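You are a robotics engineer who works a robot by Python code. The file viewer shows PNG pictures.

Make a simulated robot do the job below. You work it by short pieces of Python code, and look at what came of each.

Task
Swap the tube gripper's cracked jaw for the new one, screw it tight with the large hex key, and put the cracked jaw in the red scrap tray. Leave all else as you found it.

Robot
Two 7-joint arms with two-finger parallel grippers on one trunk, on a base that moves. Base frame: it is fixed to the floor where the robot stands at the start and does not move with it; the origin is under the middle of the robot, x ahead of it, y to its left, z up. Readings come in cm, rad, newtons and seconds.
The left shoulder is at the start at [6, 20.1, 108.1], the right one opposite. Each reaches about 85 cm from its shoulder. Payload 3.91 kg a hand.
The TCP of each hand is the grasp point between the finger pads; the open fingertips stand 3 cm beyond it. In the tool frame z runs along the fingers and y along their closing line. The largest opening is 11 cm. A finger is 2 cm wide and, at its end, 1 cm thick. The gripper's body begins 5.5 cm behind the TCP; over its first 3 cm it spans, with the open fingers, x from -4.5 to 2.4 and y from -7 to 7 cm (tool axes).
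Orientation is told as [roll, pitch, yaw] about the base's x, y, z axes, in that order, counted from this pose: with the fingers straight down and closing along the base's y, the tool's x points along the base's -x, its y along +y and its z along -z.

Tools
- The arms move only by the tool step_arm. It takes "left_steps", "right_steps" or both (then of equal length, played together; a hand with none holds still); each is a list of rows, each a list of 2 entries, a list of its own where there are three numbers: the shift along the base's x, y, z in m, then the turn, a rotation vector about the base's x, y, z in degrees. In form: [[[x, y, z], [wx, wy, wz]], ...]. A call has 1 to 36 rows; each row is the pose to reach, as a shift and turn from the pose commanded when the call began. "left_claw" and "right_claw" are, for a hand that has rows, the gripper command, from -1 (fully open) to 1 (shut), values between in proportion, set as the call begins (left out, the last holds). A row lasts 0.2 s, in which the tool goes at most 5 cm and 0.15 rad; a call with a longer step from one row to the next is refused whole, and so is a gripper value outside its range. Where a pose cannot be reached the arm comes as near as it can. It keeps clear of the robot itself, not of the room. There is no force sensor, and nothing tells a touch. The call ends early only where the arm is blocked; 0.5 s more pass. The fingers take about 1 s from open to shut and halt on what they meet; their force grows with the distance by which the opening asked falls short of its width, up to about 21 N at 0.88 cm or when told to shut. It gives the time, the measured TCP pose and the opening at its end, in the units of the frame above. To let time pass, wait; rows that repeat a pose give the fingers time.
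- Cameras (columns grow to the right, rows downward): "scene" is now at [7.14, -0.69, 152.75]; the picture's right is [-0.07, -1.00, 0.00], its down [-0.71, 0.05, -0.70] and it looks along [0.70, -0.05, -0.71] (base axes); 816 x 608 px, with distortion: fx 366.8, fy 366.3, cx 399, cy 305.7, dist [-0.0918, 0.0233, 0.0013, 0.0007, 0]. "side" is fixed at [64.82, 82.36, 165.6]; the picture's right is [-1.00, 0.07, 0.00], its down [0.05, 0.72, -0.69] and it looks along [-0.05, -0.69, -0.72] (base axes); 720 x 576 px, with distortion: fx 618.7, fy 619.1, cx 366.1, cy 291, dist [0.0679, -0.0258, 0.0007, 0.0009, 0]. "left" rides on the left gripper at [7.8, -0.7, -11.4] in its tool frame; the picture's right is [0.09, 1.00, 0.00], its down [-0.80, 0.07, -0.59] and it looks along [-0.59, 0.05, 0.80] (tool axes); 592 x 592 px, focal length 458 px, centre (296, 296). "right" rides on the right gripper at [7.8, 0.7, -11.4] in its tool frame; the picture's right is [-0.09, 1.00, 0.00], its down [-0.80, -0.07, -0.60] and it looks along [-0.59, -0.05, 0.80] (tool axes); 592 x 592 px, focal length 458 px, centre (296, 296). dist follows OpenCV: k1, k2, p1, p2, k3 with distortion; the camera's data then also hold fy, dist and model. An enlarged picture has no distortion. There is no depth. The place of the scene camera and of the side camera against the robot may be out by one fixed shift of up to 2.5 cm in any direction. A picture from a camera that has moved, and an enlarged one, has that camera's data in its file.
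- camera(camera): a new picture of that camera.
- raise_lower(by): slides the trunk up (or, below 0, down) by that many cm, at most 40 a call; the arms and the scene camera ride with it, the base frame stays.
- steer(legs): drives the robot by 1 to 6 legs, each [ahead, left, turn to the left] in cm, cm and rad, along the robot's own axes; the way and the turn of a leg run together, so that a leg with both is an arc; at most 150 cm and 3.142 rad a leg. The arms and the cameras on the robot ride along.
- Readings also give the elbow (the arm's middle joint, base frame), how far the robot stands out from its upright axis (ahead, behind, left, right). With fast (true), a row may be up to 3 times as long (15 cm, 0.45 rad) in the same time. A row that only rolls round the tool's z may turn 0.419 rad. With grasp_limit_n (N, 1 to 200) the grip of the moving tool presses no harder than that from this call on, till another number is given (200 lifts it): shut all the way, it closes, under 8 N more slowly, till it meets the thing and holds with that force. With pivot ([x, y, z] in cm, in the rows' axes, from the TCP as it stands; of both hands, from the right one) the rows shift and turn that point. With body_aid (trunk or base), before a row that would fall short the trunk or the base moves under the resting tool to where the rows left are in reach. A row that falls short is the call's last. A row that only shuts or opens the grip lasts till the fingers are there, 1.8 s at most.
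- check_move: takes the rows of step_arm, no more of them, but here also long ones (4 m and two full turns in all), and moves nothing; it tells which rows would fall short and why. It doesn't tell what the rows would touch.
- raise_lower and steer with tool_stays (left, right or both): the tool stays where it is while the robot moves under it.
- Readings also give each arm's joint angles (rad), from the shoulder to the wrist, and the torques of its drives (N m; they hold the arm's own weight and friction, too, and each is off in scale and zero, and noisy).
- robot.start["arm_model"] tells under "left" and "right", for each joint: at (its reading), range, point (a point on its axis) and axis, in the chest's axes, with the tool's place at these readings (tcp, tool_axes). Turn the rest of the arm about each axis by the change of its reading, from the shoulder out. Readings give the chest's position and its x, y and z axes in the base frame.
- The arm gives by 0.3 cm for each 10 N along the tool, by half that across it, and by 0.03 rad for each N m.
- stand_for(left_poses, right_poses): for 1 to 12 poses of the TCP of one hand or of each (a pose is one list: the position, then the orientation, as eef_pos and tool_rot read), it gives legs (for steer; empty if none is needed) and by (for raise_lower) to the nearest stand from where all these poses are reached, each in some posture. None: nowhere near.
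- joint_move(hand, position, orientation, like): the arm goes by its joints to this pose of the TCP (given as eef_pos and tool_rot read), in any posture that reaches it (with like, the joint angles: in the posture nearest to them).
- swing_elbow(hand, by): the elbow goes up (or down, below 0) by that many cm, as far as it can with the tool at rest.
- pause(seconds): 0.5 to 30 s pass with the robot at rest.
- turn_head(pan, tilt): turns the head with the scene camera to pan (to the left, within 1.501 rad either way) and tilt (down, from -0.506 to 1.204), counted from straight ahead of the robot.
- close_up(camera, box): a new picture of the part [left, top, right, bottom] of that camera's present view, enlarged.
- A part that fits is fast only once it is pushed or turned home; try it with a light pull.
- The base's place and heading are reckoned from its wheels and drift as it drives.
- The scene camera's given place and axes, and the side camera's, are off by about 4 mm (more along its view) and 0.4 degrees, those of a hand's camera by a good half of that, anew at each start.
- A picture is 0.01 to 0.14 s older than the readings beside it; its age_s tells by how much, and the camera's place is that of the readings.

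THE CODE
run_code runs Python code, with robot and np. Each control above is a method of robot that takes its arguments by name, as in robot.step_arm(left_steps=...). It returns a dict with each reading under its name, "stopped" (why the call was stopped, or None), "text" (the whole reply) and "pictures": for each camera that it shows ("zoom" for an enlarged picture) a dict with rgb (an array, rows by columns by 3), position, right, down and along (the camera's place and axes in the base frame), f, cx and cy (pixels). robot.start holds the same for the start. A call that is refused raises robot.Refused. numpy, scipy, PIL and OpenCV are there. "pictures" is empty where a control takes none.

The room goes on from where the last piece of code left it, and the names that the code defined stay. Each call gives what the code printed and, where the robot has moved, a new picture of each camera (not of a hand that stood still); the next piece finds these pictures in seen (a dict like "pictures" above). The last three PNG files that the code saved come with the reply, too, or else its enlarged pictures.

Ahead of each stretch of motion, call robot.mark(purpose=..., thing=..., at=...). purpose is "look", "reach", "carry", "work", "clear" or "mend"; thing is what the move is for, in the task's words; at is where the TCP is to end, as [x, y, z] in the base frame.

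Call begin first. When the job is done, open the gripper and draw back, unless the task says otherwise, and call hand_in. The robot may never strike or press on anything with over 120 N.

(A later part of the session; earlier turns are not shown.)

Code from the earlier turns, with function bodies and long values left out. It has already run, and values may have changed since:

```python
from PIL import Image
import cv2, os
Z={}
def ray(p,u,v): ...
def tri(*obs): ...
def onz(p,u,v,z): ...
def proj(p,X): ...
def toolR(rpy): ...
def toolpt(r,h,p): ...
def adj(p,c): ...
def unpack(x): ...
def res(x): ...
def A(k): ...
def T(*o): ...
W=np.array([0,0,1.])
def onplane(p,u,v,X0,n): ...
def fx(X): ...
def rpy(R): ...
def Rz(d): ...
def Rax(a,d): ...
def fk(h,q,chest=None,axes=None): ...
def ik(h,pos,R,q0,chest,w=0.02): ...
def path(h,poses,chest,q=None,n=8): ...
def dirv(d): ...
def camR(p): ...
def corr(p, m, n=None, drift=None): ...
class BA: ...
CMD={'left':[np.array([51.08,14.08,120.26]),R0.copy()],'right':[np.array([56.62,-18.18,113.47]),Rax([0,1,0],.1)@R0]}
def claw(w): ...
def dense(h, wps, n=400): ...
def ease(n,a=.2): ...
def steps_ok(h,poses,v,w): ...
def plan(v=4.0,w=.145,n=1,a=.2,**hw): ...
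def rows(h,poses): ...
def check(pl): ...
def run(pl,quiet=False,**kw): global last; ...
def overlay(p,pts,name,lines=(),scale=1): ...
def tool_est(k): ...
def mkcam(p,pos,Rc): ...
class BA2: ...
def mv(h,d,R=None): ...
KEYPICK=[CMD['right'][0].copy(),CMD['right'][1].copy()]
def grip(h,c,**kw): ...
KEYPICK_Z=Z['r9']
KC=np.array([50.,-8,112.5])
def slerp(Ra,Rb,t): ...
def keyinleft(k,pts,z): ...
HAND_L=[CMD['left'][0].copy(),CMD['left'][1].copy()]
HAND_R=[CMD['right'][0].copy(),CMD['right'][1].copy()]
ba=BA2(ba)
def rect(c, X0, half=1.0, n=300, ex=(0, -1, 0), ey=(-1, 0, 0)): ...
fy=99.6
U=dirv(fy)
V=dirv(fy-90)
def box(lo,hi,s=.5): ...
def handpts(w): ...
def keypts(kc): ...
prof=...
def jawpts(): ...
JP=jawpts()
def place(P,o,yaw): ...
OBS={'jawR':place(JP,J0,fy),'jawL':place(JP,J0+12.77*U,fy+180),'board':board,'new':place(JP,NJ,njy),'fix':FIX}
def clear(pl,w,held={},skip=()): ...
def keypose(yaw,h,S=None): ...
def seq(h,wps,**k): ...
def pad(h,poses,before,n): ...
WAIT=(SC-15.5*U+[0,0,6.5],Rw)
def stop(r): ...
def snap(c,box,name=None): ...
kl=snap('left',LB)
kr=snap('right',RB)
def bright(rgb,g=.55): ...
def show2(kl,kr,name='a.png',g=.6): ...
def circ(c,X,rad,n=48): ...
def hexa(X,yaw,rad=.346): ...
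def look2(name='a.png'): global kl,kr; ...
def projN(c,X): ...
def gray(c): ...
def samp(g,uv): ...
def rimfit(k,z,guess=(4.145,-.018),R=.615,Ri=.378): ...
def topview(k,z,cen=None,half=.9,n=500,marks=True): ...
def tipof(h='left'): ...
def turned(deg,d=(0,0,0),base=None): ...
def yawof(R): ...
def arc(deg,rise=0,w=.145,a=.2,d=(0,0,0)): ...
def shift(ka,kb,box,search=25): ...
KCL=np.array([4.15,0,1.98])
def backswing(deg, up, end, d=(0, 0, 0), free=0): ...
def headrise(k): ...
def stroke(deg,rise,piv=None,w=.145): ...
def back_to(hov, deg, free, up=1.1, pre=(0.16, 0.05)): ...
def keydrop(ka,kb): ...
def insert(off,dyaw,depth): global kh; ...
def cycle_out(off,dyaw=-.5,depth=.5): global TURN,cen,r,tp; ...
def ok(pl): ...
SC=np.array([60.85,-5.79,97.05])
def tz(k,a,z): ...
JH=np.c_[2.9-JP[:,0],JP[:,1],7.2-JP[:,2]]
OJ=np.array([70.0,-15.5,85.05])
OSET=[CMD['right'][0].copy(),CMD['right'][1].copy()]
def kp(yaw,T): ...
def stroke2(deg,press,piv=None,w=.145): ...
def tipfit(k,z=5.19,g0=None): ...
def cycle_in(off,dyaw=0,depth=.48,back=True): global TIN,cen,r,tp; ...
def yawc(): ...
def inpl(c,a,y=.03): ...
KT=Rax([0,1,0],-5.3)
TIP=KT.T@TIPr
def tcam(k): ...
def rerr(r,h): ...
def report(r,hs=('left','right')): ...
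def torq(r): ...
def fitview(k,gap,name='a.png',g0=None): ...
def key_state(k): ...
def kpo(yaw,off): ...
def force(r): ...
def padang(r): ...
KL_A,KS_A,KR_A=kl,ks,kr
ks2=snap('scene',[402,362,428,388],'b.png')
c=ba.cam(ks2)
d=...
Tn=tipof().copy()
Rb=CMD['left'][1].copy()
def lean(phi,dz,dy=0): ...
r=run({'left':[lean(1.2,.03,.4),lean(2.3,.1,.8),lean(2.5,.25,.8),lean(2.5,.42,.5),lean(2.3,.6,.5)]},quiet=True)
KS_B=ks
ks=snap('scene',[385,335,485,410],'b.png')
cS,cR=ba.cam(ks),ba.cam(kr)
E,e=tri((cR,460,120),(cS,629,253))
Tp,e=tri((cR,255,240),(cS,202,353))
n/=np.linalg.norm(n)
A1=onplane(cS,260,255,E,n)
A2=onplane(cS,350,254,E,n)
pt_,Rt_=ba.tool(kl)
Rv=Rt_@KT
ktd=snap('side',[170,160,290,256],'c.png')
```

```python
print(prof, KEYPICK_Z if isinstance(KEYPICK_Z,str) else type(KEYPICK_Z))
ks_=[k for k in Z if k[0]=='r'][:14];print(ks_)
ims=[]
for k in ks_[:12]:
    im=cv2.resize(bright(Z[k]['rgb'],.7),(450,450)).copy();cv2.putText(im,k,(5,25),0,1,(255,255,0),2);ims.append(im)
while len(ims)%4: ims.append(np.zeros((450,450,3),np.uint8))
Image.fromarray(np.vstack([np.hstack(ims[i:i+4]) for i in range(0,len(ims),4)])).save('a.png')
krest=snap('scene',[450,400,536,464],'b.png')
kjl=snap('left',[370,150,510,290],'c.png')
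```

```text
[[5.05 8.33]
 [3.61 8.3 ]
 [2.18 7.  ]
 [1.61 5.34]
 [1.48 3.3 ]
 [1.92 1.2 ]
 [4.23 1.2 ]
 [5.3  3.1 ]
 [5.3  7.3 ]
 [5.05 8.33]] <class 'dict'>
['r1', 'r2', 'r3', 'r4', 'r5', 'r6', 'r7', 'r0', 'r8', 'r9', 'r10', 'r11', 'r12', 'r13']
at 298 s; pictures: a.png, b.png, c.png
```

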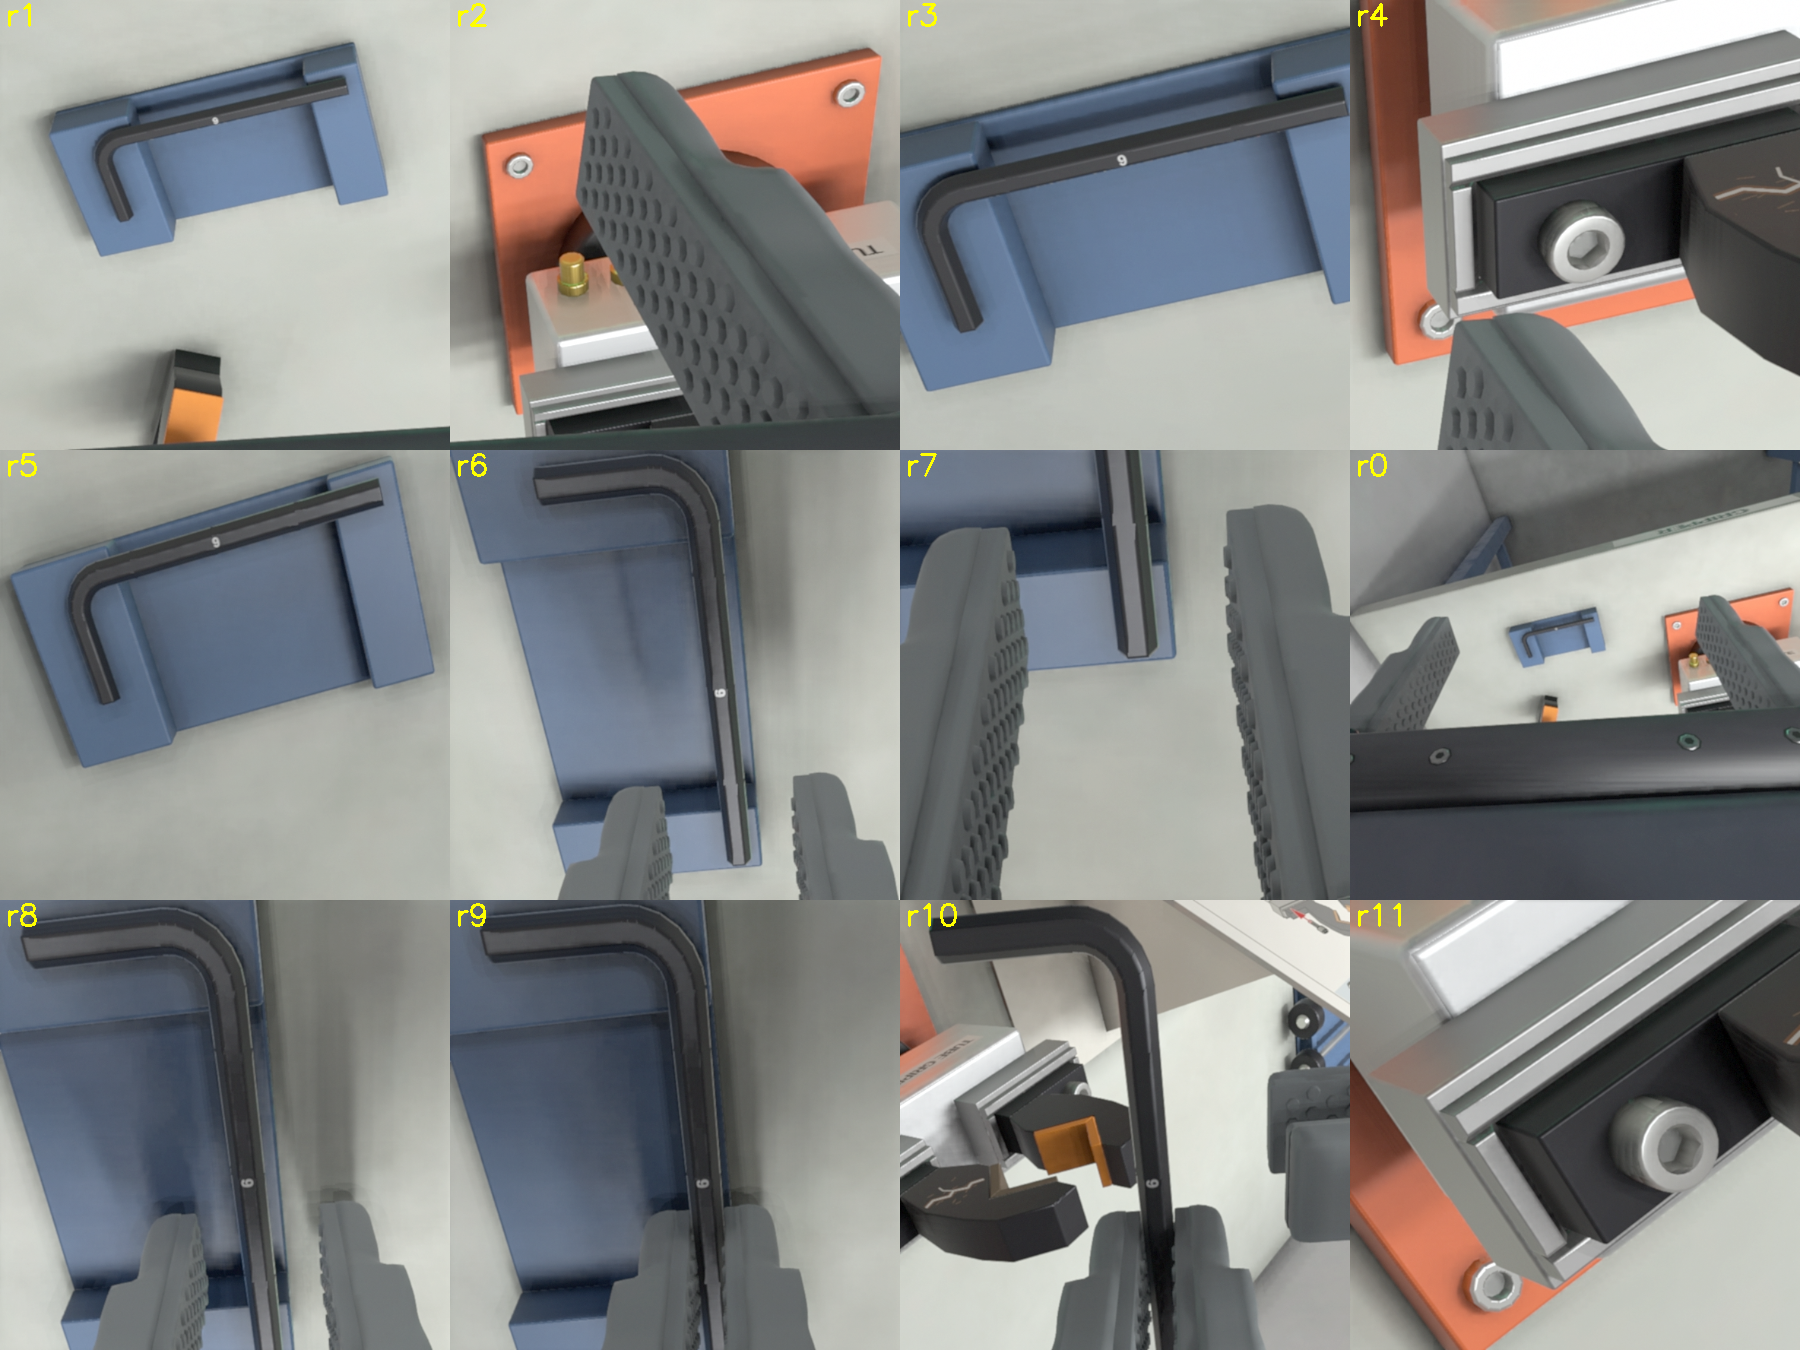

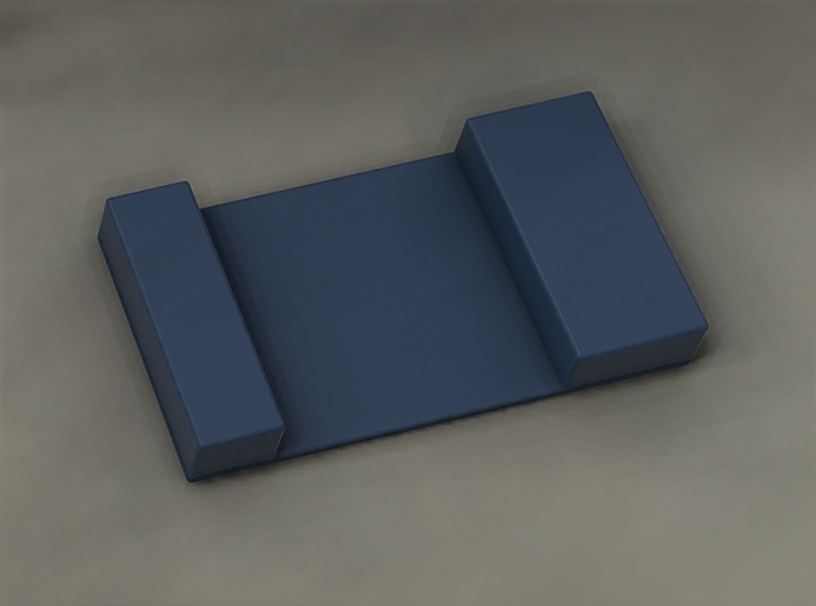

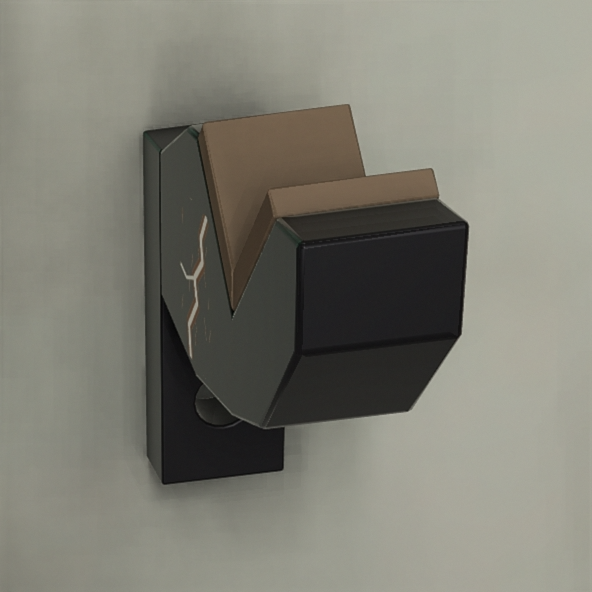

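```python
c=ba.cam(krest)
pr={'Lfar_out':(108,199),'Lfar_in':(189,182),'Lnear_in':(284,426),'Lnear_out':(199,446),'Rfar_in':(469,120),'Rfar_out':(592,92),'Rnear_out':(709,325),'Rnear_in':(578,359)}
RP={k:onz(c,*v,86.8) for k,v in pr.items()}
pk,Rk_=KEYPICK
for k,v in RP.items(): print(k,v,'in KEYPICK tool',Rk_.T@(v-pk))
c=ba.cam(kjl)
for px,z in[((163,484),86.25),((283,470),86.25),((301,243),93.38),((467,223),93.38),((300,353),93.35),((461,335),93.35)]:
    X=onz(c,*px,z);print(px,X,'u,v',(X-OJ)@U,(X-OJ)@V)
c=ba.cam(ktd)
TR=np.array([onz(c,*a,88.5) for a in[(60,160),(435,75),(562,348),(162,452)]]);print(TR,TR.mean(0))
print(OJ,U,V,np.degrees(np.arctan2(*(TR[3]-TR[0])[1::-1])),np.degrees(np.arctan2(*(TR[0]-TR[1])[1::-1])))
print(WAIT)
```

```text
Lfar_out [ 57.114 -15.628  86.8  ] in KEYPICK tool [-3.209 -4.813  2.3  ]
Lfar_in [ 57.393 -17.435  86.8  ] in KEYPICK tool [-1.382 -4.816  2.3  ]
Lnear_in [ 51.994 -18.291  86.8  ] in KEYPICK tool [-1.349  0.65   2.3  ]
Lnear_out [ 51.695 -16.484  86.8  ] in KEYPICK tool [-3.18   0.674  2.3  ]
Rfar_in [ 58.448 -23.81   86.8  ] in KEYPICK tool [ 5.08  -4.898  2.3  ]
Rfar_out [ 58.939 -26.675  86.8  ] in KEYPICK tool [ 7.986 -4.952  2.3  ]
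Rnear_out [ 53.552 -27.572  86.8  ] in KEYPICK tool [8.06  0.509 2.3  ]
Rnear_in [ 53.004 -24.649  86.8  ] in KEYPICK tool [5.089 0.61  2.3  ]
(163, 484) [ 69.145 -16.901  86.25 ] u,v -1.2392807807848634 -1.0763707432070104
(283, 470) [ 71.066 -16.582  86.25 ] u,v -1.244926951344644 0.8708438307818884
(301, 243) [ 68.107 -10.634  93.38 ] u,v 5.113263435558833 -1.054969138306928
(467, 223) [ 69.978 -10.327  93.38 ] u,v 5.1045285491666705 0.8409881072548686
(300, 353) [ 68.366 -11.982  93.35 ] u,v 3.740868044182395 -1.0246118087739886
(461, 335) [ 70.238 -11.687  93.35 ] u,v 3.7197290457758925 0.8707529456659593
[[ 96.294 -23.278  88.5  ]
 [ 84.031 -27.377  88.5  ]
 [ 78.943 -12.293  88.5  ]
 [ 91.059  -8.019  88.5  ]] [ 87.582 -17.742  88.5  ]
[ 70.   -15.5   85.05] [-0.167  0.986  0.   ] [0.986 0.167 0.   ] 108.9363021995835 18.482330187247474
(array([ 63.448, -21.018, 103.485]), array([[ 0.144, -0.986, -0.083],
       [-0.854, -0.167,  0.493],
       [-0.5  ,  0.   , -0.866]]))
at 298 s; pictures: none, as the robot has not moved
```

```python
ey=np.array([0,1.,0])
KCw=HAND_L[0]+HAND_L[1]@[4.15,0,2.0]
print('corner by right',HAND_R[0]+HAND_R[1]@[6.5,0,2.12],KCw)
RL2=HAND_L[1]@Rax(ey,1.0);HL2=(KCw-RL2@[4.29,0,2.2],RL2)
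HR2=(HAND_R[0]+[.4,0,0],HAND_R[1])
def real(pl): return {h:[(p,R@KT.T) if h=='left' else (p,R) for p,R in ps] for h,ps in pl.items()}
def clearR(pl,w,held={},skip=()):
    pl=dict(pl);n=len(next(iter(pl.values())))
    for h in('left','right'): pl.setdefault(h,[tuple(CMD[h])]*n)
    clear(real(pl),w,held,skip)
KHELD=keypts([4.29,0,2.2])@KT.T   # key in the real left frame
OJ2=OJ+.08*U-.07*V
Rq=WAIT[1];zq=Rq[:,2]
GQ=OJ2+2.75*U+[0,0,5.1]-1.6*zq+[.08,.07,-.1]
print('grasp',GQ)
p,R=CMD['left']
sl=seq('left',[(p+[0,0,2.5],R),(p+[-1.5,0,8],slerp(R,RL2,.25)),HL2])
sr=seq('right',[(GQ-7.5*zq+[-.3,0,0],Rq),(GQ-3.5*zq,Rq)],v=3.2)
n=max(len(sl),len(sr)+5)
pl={'left':pad('left',sl,0,n),'right':pad('right',sr,n-len(sr),n)};print(len(sl),len(sr),n)
clearR(pl,{'left':.5,'right':4.5},{'left':KHELD});ok(pl)
print(np.round([q[0] for q in pl['right']],1))
```

```text
corner by right [ 49.95   -8.025 112.517] [ 49.97   -8.098 112.691]
grasp [ 69.672 -13.44   91.436]
15 6 15
left-slide [3.3, 5.2, 7.2, 8.8, 9.8, 10.8, 11.8, 12.8, 13.7, 14.6, 15.4, 15.8, 16.1, 16.2, 16.2]
left-jawR [1.0, 1.2, 1.9, 3.3, 4.7, 6.0, 7.3, 8.5, 9.5, 9.9, 10.2, 10.2, 10.2, 10.2, 10.2]
right-old [10.2, 10.2, 10.2, 10.2, 10.2, 10.2, 10.2, 10.2, 10.2, 9.2, 7.7, 5.9, 4.0, 1.8, 1.2]
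every row is in reach
[[ 63.4 -21.  103.5]
 [ 63.4 -21.  103.5]
 [ 63.4 -21.  103.5]
 [ 63.4 -21.  103.5]
 [ 63.4 -21.  103.5]
 [ 63.4 -21.  103.5]
 [ 63.4 -21.  103.5]
 [ 63.4 -21.  103.5]
 [ 63.4 -21.  103.5]
 [ 65.1 -20.5 102.8]
 [ 67.6 -19.5 101.5]
 [ 69.3 -18.3  99.8]
 [ 70.  -17.2  98. ]
 [ 70.  -15.9  95.9]
 [ 70.  -15.2  94.5]]
at 298 s; pictures: scene, side
```

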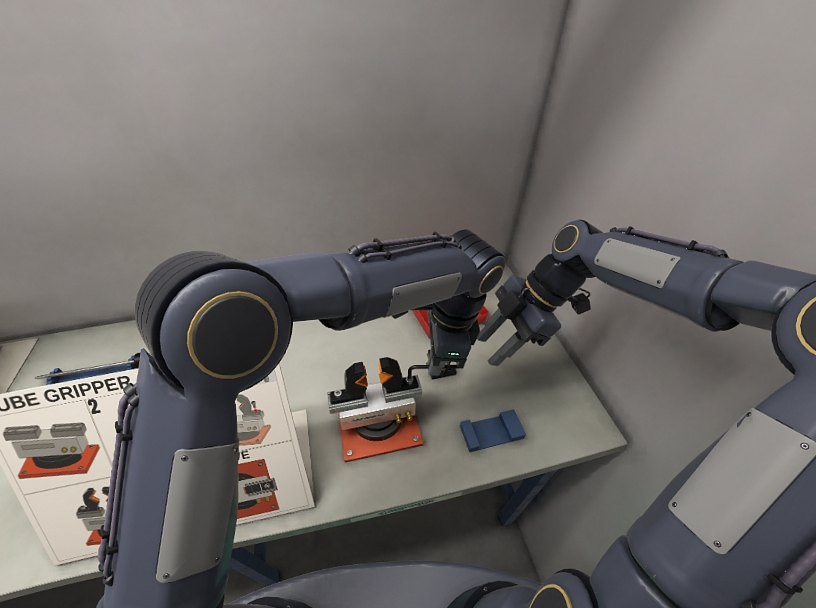

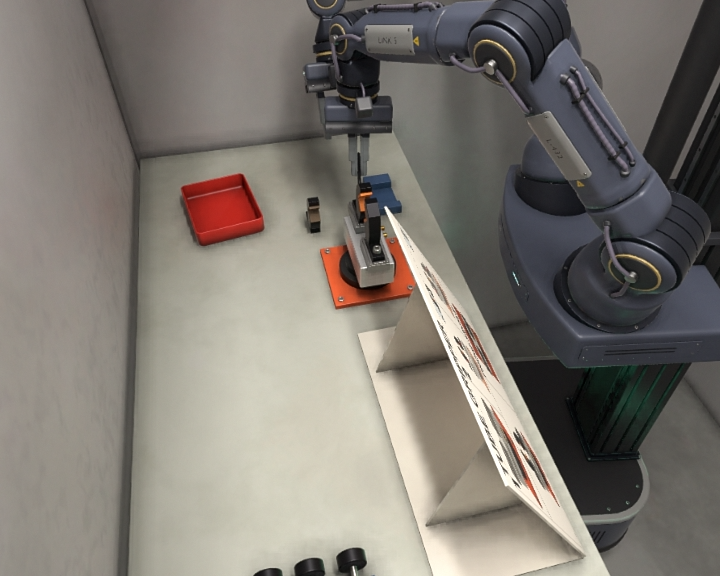

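```python
sr=seq('right',[(GQ-7.5*zq+[-.3,0,0],Rq),(GQ-4*zq,Rq),(GQ,Rq)],v=3.0,a=.3)
n=max(len(sl),len(sr)+7)
pl={'left':pad('left',sl,0,n),'right':pad('right',sr,n-len(sr),n)}
clearR(pl,{'left':.5,'right':4.5},{'left':KHELD})
if ok(pl):
    robot.mark(purpose='reach',thing='cracked jaw',at=[float(x) for x in GQ])
    r=run(pl);stop(r)
    kq=snap('right',[146,60,446,360],'a.png');ksq=snap('scene',[400,325,490,392],'b.png')
```

```text
left-slide [3.3, 5.2, 7.2, 8.8, 9.8, 10.8, 11.8, 12.8, 13.7, 14.6, 15.4, 15.8, 16.1, 16.2, 16.2]
left-jawR [1.0, 1.2, 1.9, 3.3, 4.7, 6.0, 7.3, 8.5, 9.5, 9.9, 10.2, 10.2, 10.2, 10.2, 10.2]
right-table [15.3, 15.3, 15.3, 15.3, 15.3, 15.3, 15.3, 14.9, 13.9, 12.3, 10.5, 8.3, 5.9, 4.1, 3.3]
right-old [10.2, 10.2, 10.2, 10.2, 10.2, 10.2, 10.2, 9.5, 8.3, 6.6, 4.6, 2.4, 1.2, 1.2, 1.2]
every row is in reach
left pos [54.23, -6.82, 114.49] err [-0.068  0.06   0.059] rot err deg [ 0.044  0.054 -0.047] w 0.5
   q [-0.541, 0.407, 0.049, 1.648, 0.297, 1.056, 0.426] tau [-3.66, -9.35, 2.3, -6.83, 0.52, -0.12, -0.03]
right pos [69.48, -13.31, 91.47] err [-0.192  0.13   0.034] rot err deg [-0.034 -0.006 -0.192] w 4.47
   q [0.293, 0.876, 0.38, 1.429, -0.154, 0.967, -1.656] tau [-5.26, -16.43, 3.93, -3.41, 0.65, 0.02, -0.08]
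stopped None clock 302.0
at 302 s; pictures: scene, right, left, side, a.png, b.png
```

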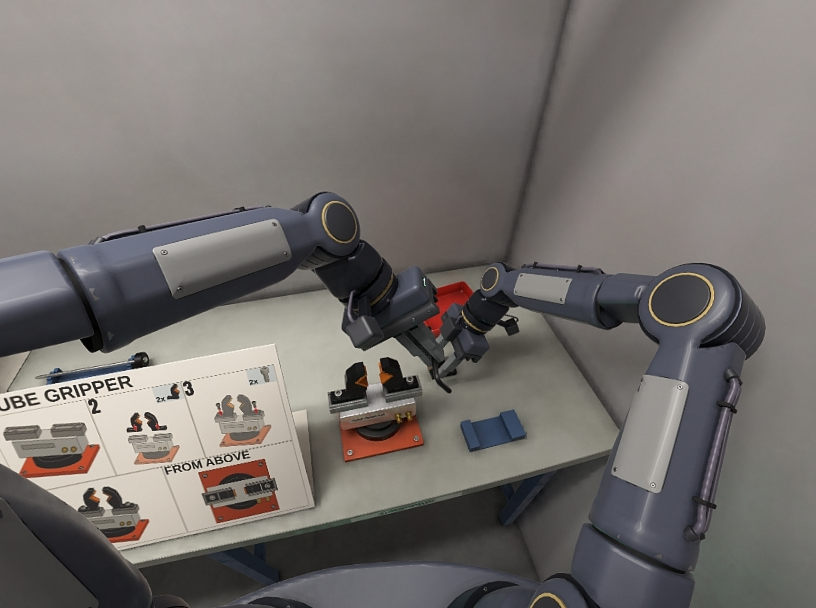

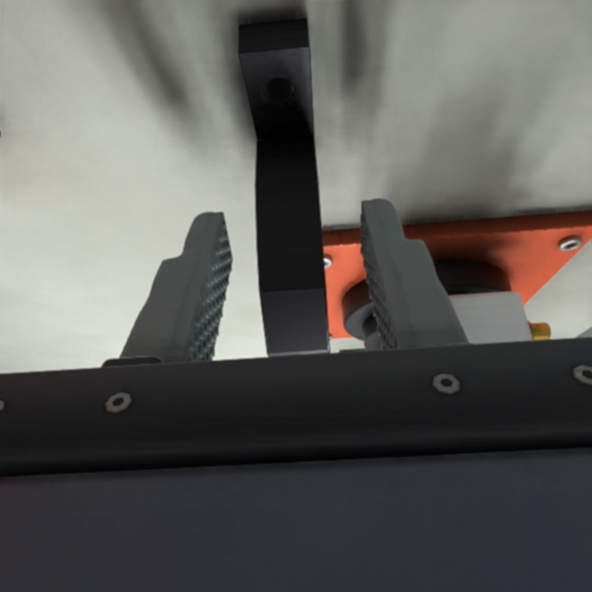

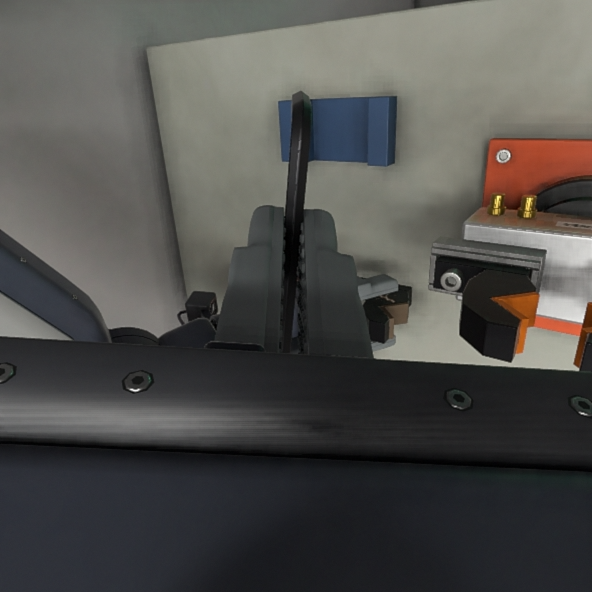

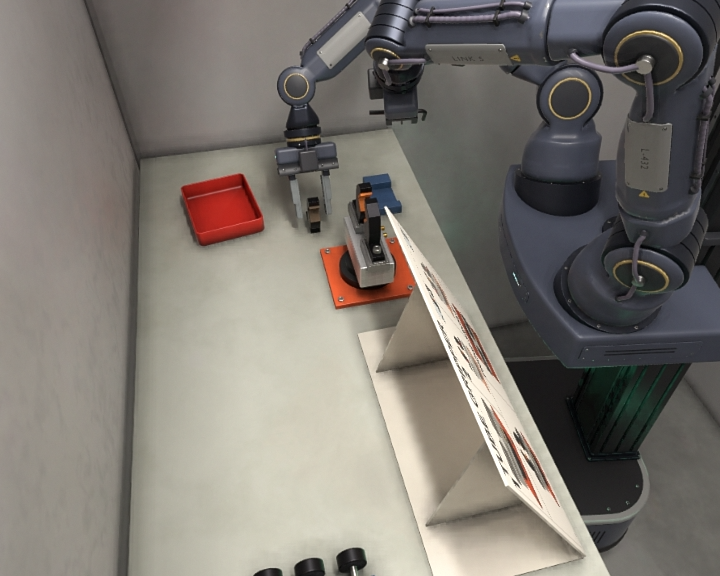

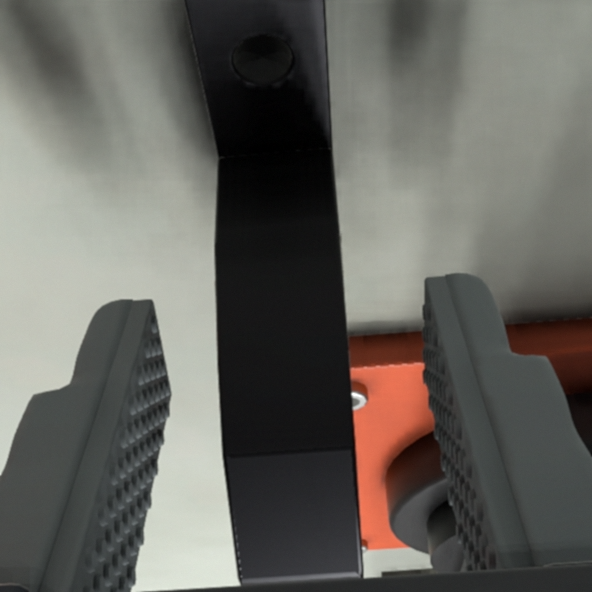

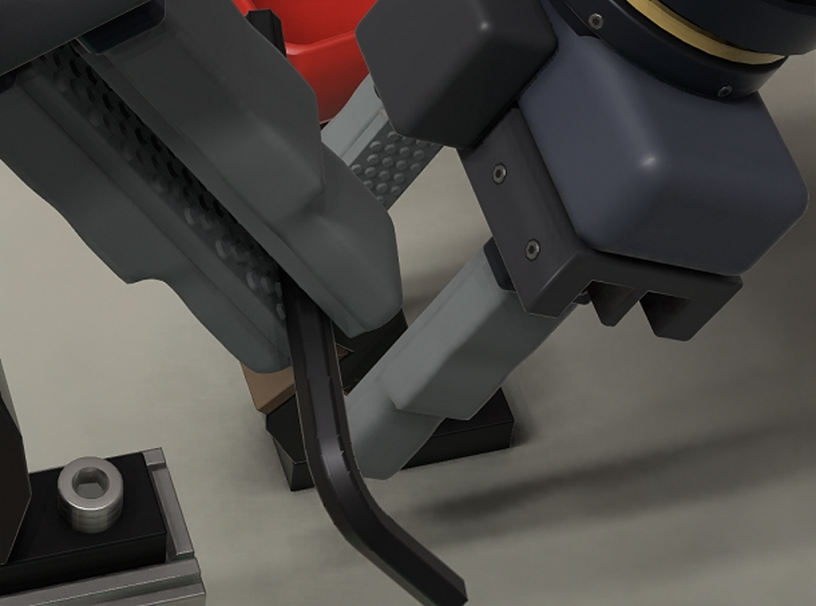

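```python
robot.mark(purpose='reach',thing='cracked jaw',at=[float(x) for x in GQ])
r=grip('right',1);stop(r)
JQ=(place(JP,OJ2,fy)-(GQ+[-.1,0,.05]))@Rq
Rt2=Rz(18.5-fy)@Rq
mid=Rq.T@(OJ2+2.0*U-GQ)            # middle of the jaw's foot in the tool frame
TC=np.array([87.5,-17.85,85.05+.27])
GT=TC-Rt2@mid;print(GT)
wps=[(GQ+[.3,-.1,4.0],Rq),(GQ+[5,-1.3,7],slerp(Rq,Rt2,.3)),(GT+[-3,.6,6.7],slerp(Rq,Rt2,.9)),(GT+[0,0,3.5],Rt2),(GT+[0,0,1.0],Rt2)]
plT=plan(right=wps,v=3.5)
clearR(plT,{'left':.5,'right':2},{'right':JQ,'left':KHELD},skip=('old',));ok(plT)
print(np.round([q[0] for q in plT['right']],1))
kq=snap('right',[146,0,446,300],'a.png')
```

```text
right pos [69.5, -13.29, 91.5] err [-0.172  0.15   0.064] rot err deg [-0.05   0.092 -0.192] w 2.02
   q [0.293, 0.876, 0.38, 1.429, -0.154, 0.967, -1.656] tau [-5.3, -16.47, 3.95, -3.18, 0.67, 0.2, -0.09]
stopped None clock 303.0
[ 87.534 -17.934  91.706]
right-table [1.5, 3.9, 5.5, 6.5, 6.9, 6.9, 6.9, 6.9, 6.9, 6.9, 6.9, 5.1, 2.6, 1.2]
right-tray [7.6, 8.2, 7.5, 6.1, 4.7, 3.9, 3.5, 3.5, 3.5, 3.5, 3.5, 2.6, 2.5, 2.5]
every row is in reach
[[ 69.7 -13.5  93. ]
 [ 70.  -13.5  95.4]
 [ 71.  -13.8  96.9]
 [ 72.7 -14.2  98. ]
 [ 74.5 -14.7  98.4]
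 [ 76.  -15.1  98.4]
 [ 77.5 -15.5  98.4]
 [ 78.9 -15.9  98.4]
 [ 80.4 -16.3  98.4]
 [ 82.1 -16.8  98.4]
 [ 84.  -17.2  98.4]
 [ 86.9 -17.8  96.6]
 [ 87.5 -17.9  94.1]
 [ 87.5 -17.9  92.7]]
at 303 s; pictures: scene, right, side, a.png
```

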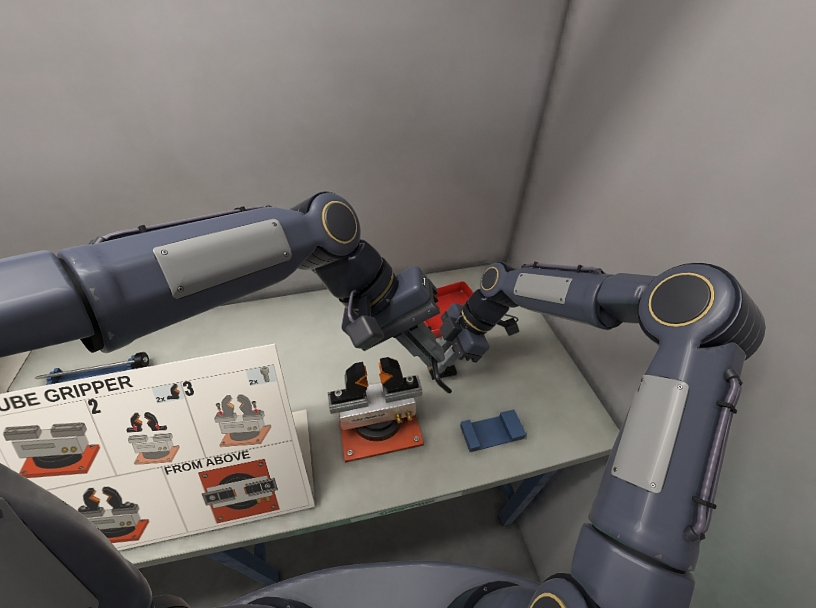

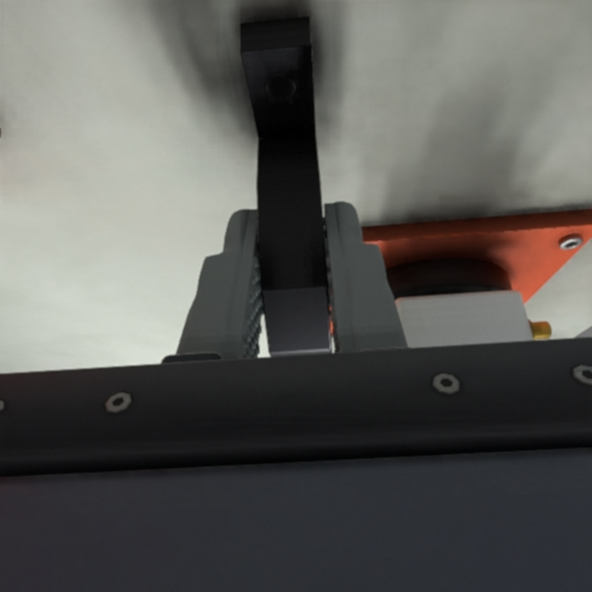

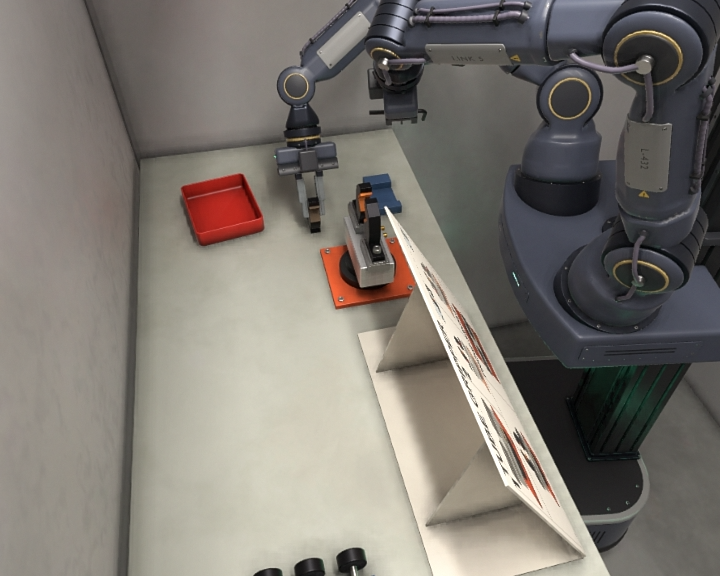

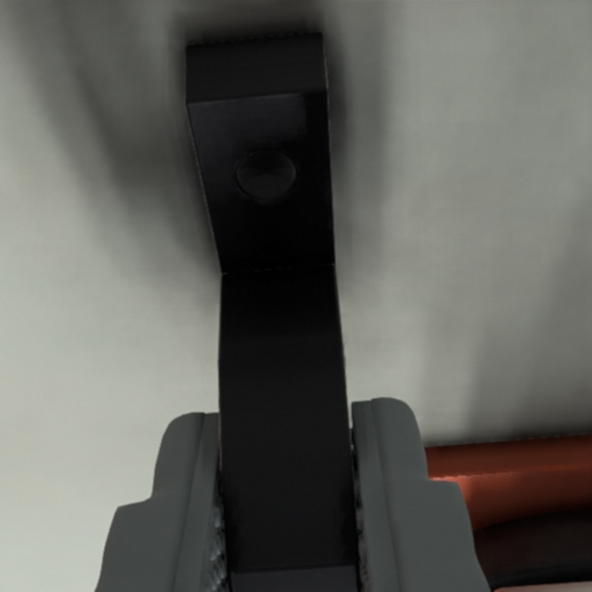

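```python
wps=[(GQ+[.3,-.1,4.0],Rq),(GQ+[5,-1.3,7],slerp(Rq,Rt2,.35)),(GT+[-3,.6,6.7],slerp(Rq,Rt2,.92)),(GT+[0,0,3.7],Rt2),(GT+[0,0,.9],Rt2)]
plT=plan(right=wps,v=3.0,a=.25)
clearR(plT,{'left':.5,'right':2},{'right':JQ,'left':KHELD},skip=('old',))
if ok(plT):
    robot.mark(purpose='carry',thing='cracked jaw to the red scrap tray',at=[float(x) for x in GT])
    r=run(plT);stop(r)
    kq2=snap('right',[146,0,446,300],'a.png');ktd2=snap('side',[170,160,290,256],'c.png')
    print('jaw in hand',shift(kq,kq2,(195,60,320,260),30),'tray',shift(ktd,ktd2,(120,400,420,540),30))
```

```text
right-table [1.1, 3.0, 4.4, 5.5, 6.3, 6.8, 6.9, 6.9, 6.9, 6.9, 6.9, 6.9, 6.9, 6.1, 3.8, 2.1, 1.1]
right-tray [7.5, 7.9, 8.2, 7.5, 6.4, 5.3, 4.4, 3.8, 3.5, 3.5, 3.5, 3.5, 3.5, 2.9, 2.5, 2.5, 2.5]
every row is in reach
right pos [87.5, -18.0, 92.73] err [-0.034 -0.066  0.124] rot err deg [ 0.268 -0.176  0.007] w 2.02
   q [-0.063, 1.0, -0.138, 1.096, -0.068, 0.552, -0.344] tau [-7.4, -21.03, 1.52, -7.2, 0.34, -0.87, -0.12]
stopped None clock 307.2
jaw in hand (array([-3.156, 24.067], dtype=float32), 0.61) tray (array([0.008, 0.019], dtype=float32), 1.0)
at 307 s; pictures: scene, right, side, a.png, c.png
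```

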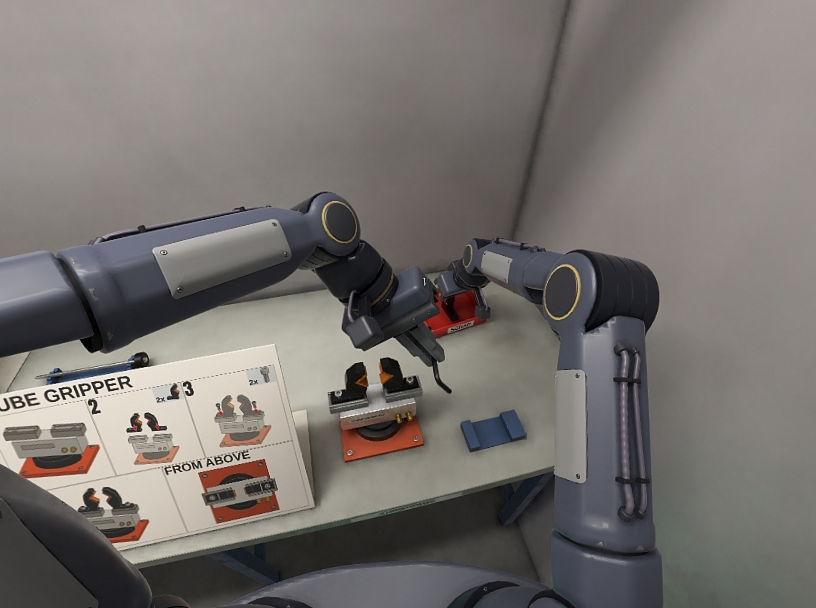

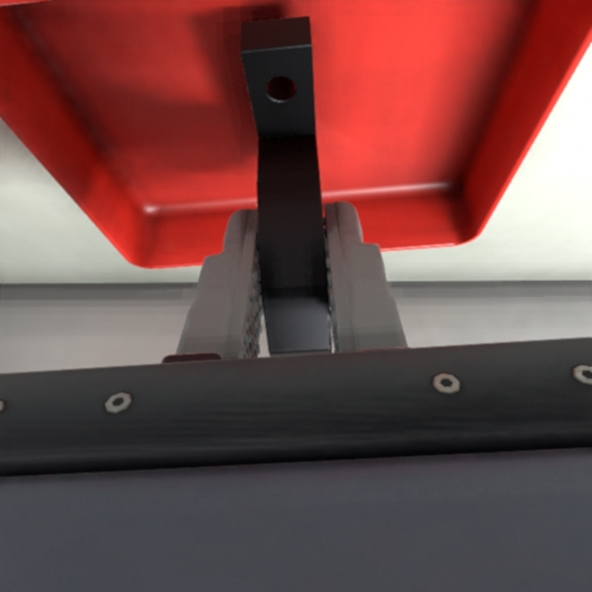

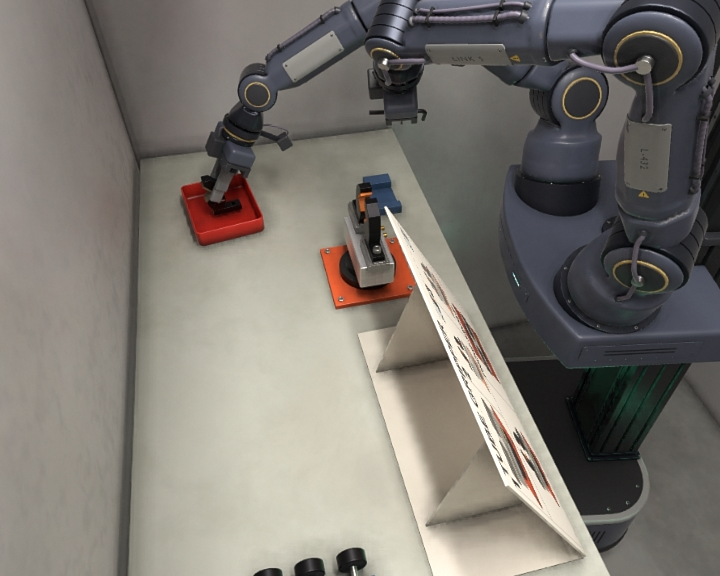

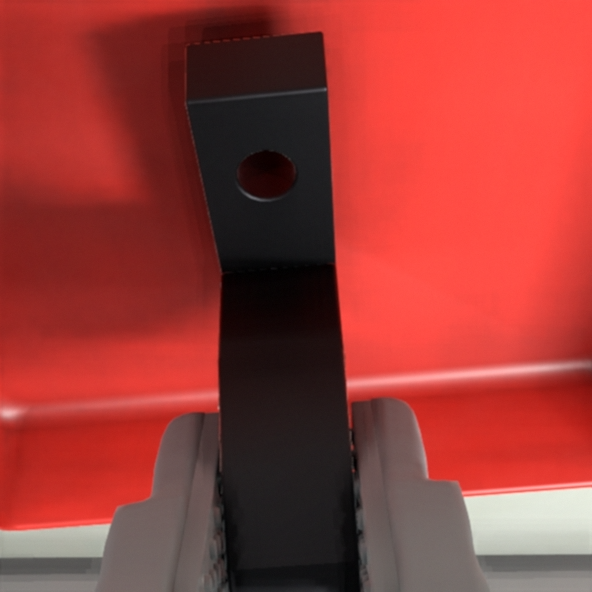

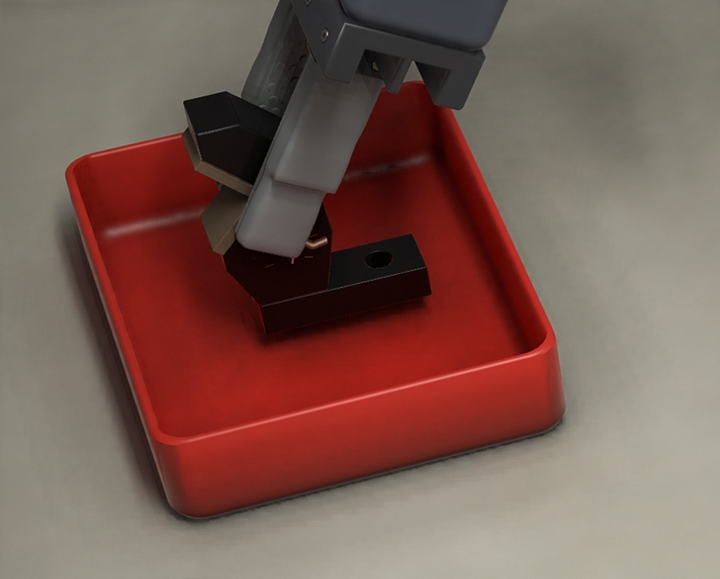

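```python
robot.mark(purpose='carry',thing='cracked jaw to the red scrap tray',at=[float(x) for x in GT-[0,0,.1]])
r=run({'right':[(GT+[0,0,z],Rt2) for z in(.45,.1,-.1)]});stop(r)
kq3=snap('right',[146,0,446,300],'a.png');ktd3=snap('side',[170,160,290,256],'c.png')
print('jaw in hand',shift(kq2,kq3,(180,25,340,220),30),'jaw side',shift(ktd2,ktd3,(340,225,440,310),40),'tray',shift(ktd,ktd3,(120,400,420,540),30))
```

```text
right pos [87.44, -17.84, 91.88] err [-0.094  0.094  0.274] rot err deg [ 0.232 -0.068  0.007] w 2.02
   q [-0.058, 1.016, -0.136, 1.093, -0.068, 0.539, -0.346] tau [-6.65, -18.75, 0.36, -5.66, 0.16, -0.69, -0.06]
stopped None clock 308.1
jaw in hand (array([0.323, 0.078], dtype=float32), 0.88) jaw side (array([ 4.554, 20.093], dtype=float32), 0.92) tray (array([0.013, 0.027], dtype=float32), 1.0)
at 308 s; pictures: scene, right, side, a.png, c.png
```

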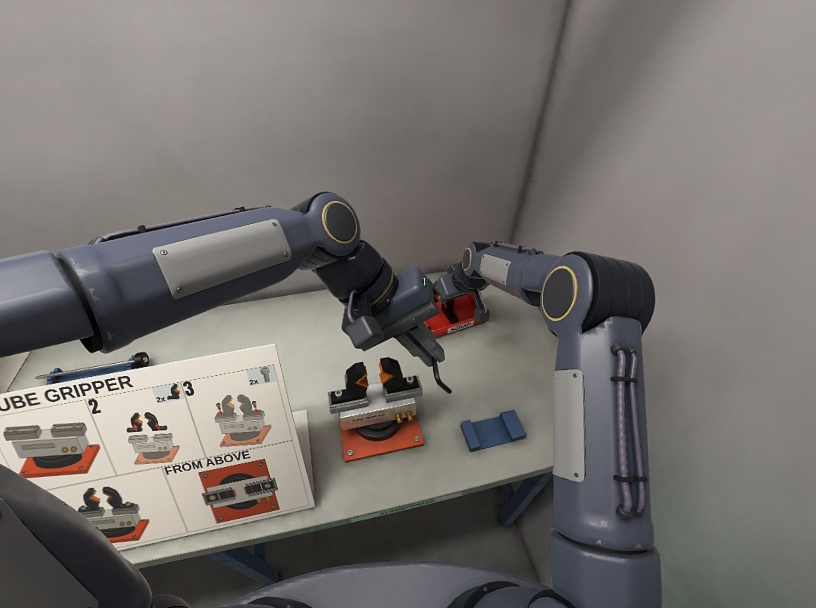

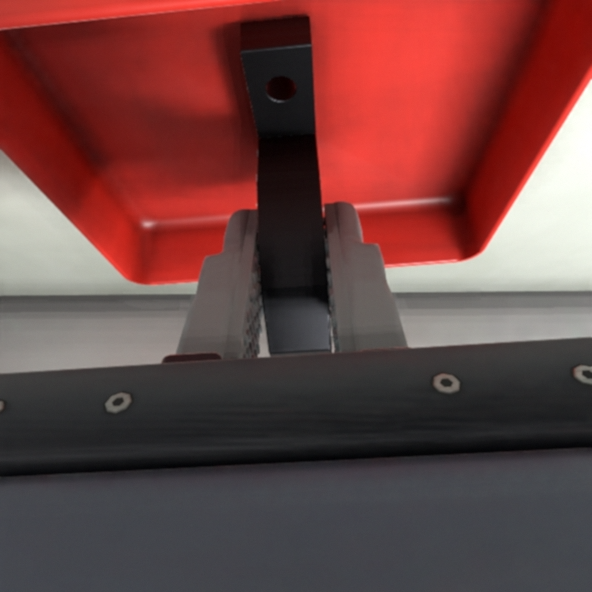

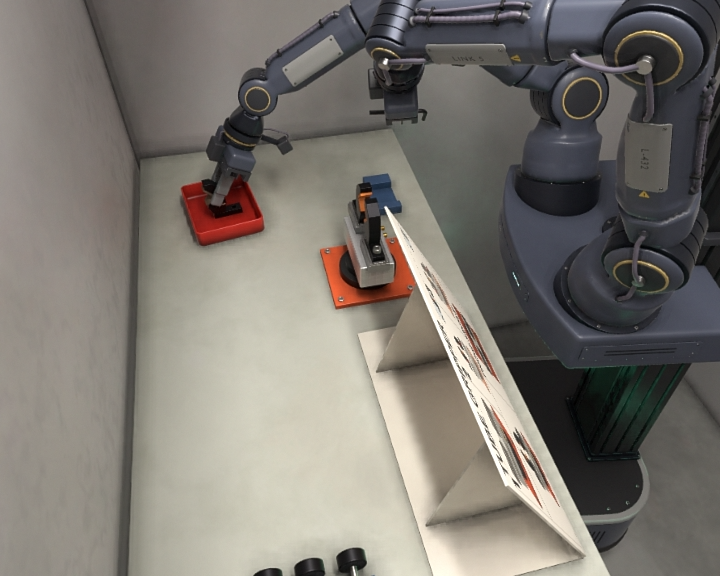

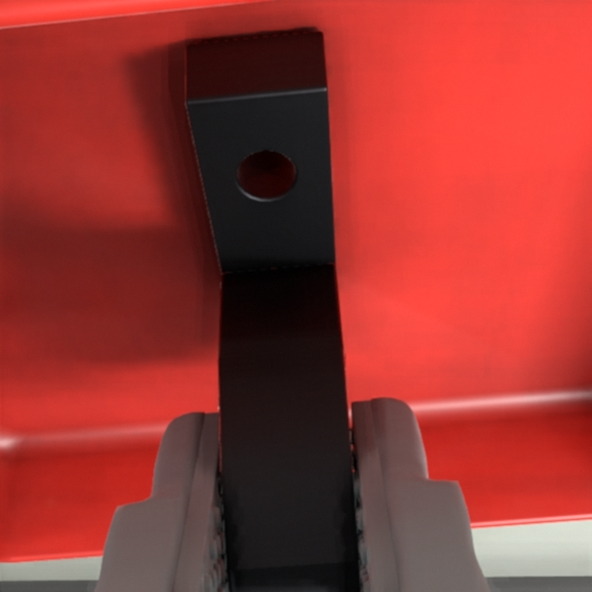

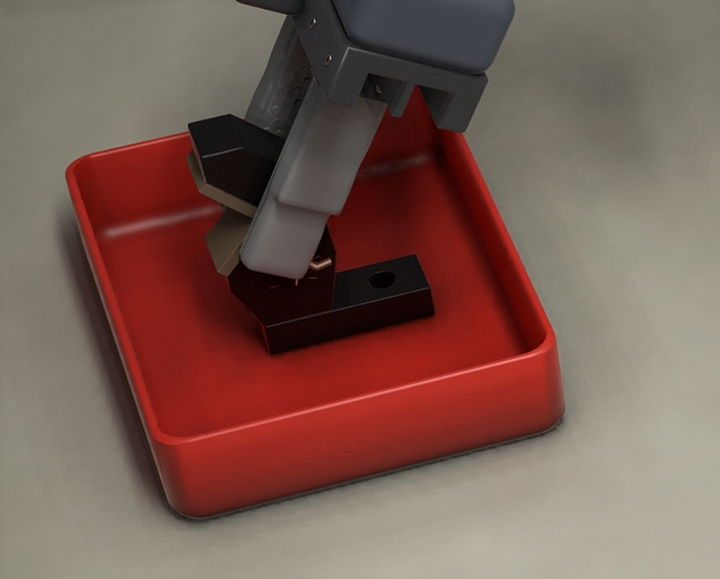

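```python
zt=Rt2[:,2];zr=HR2[1][:,2]
PRE=(HR2[0]-4.5*zr,HR2[1])
G0=GT-[0,0,.2]
old=[CMD['right'][0].copy(),CMD['right'][1].copy()];CMD['right']=[G0,Rt2]
wps=[(G0-3.5*zt,Rt2),(G0-8*zt,slerp(Rt2,HR2[1],.04)),(np.array([68,-20,111.5]),slerp(Rt2,HR2[1],.6)),(HR2[0]-7.5*zr+[1.2,0,-.3],slerp(Rt2,HR2[1],.97)),PRE]
sr=seq('right',wps,v=4.0)
CMD['right']=old
plB={'right':[(G0,Rt2)]*4+sr}
OBS['old']=place(JP,TC-2.0*dirv(18.5)+[0,0,.08],18.5)
clearR(plB,{'left':.5,'right':4.0},{'left':KHELD});ok(plB)
print(np.round([q[0] for q in plB['right']],1))
wr=np.array([p-20.5*R[:,2] for p,R in plB['right']]);print(np.round(wr,1))
```

```text
hands [15.4, 15.4, 15.4, 15.4, 15.1, 14.6, 15.2, 15.7, 15.5, 14.5, 13.0, 12.0, 11.6, 9.2, 7.1, 6.3, 4.6, 2.7, 1.5]
right-table [3.4, 3.4, 3.4, 3.4, 4.3, 6.2, 9.0, 11.5, 13.6, 15.7, 17.6, 19.5, 21.4, 23.3, 25.6, 27.5, 28.3, 27.7, 27.0]
right-old [0.9, 0.9, 0.9, 0.9, 0.9, 0.9, 2.9, 5.9, 9.0, 12.2, 15.5, 18.8, 22.1, 25.5, 29.3, 32.7, 35.1, 35.6, 35.7]
every row is in reach
[[ 87.5 -17.9  91.5]
 [ 87.5 -17.9  91.5]
 [ 87.5 -17.9  91.5]
 [ 87.5 -17.9  91.5]
 [ 87.  -18.1  92.4]
 [ 86.  -18.5  94.4]
 [ 84.5 -19.   97.3]
 [ 82.6 -19.3  99.9]
 [ 80.2 -19.6 102.3]
 [ 77.6 -19.7 104.6]
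 [ 74.8 -19.9 106.8]
 [ 71.9 -20.  108.8]
 [ 69.1 -20.  110.8]
 [ 66.3 -19.8 112.8]
 [ 63.2 -19.  115. ]
 [ 60.3 -17.6 116.9]
 [ 58.2 -16.  117.7]
 [ 57.2 -14.4 117. ]
 [ 56.8 -13.4 116.3]]
[[ 77.8 -21.2 109.3]
 [ 77.8 -21.2 109.3]
 [ 77.8 -21.2 109.3]
 [ 77.8 -21.2 109.3]
 [ 77.3 -21.4 110.2]
 [ 76.2 -21.7 112.1]
 [ 75.1 -22.7 115.1]
 [ 73.9 -24.  117.9]
 [ 72.6 -25.6 120.4]
 [ 71.  -27.2 122.5]
 [ 69.2 -28.7 124.4]
 [ 67.3 -30.1 126. ]
 [ 65.4 -31.5 127.3]
 [ 63.5 -32.7 128.5]
 [ 61.4 -33.1 129.8]
 [ 59.3 -33.  130.5]
 [ 57.9 -32.4 130. ]
 [ 57.1 -31.1 128.9]
 [ 56.8 -30.2 128.1]]
at 308 s; pictures: scene, side
```

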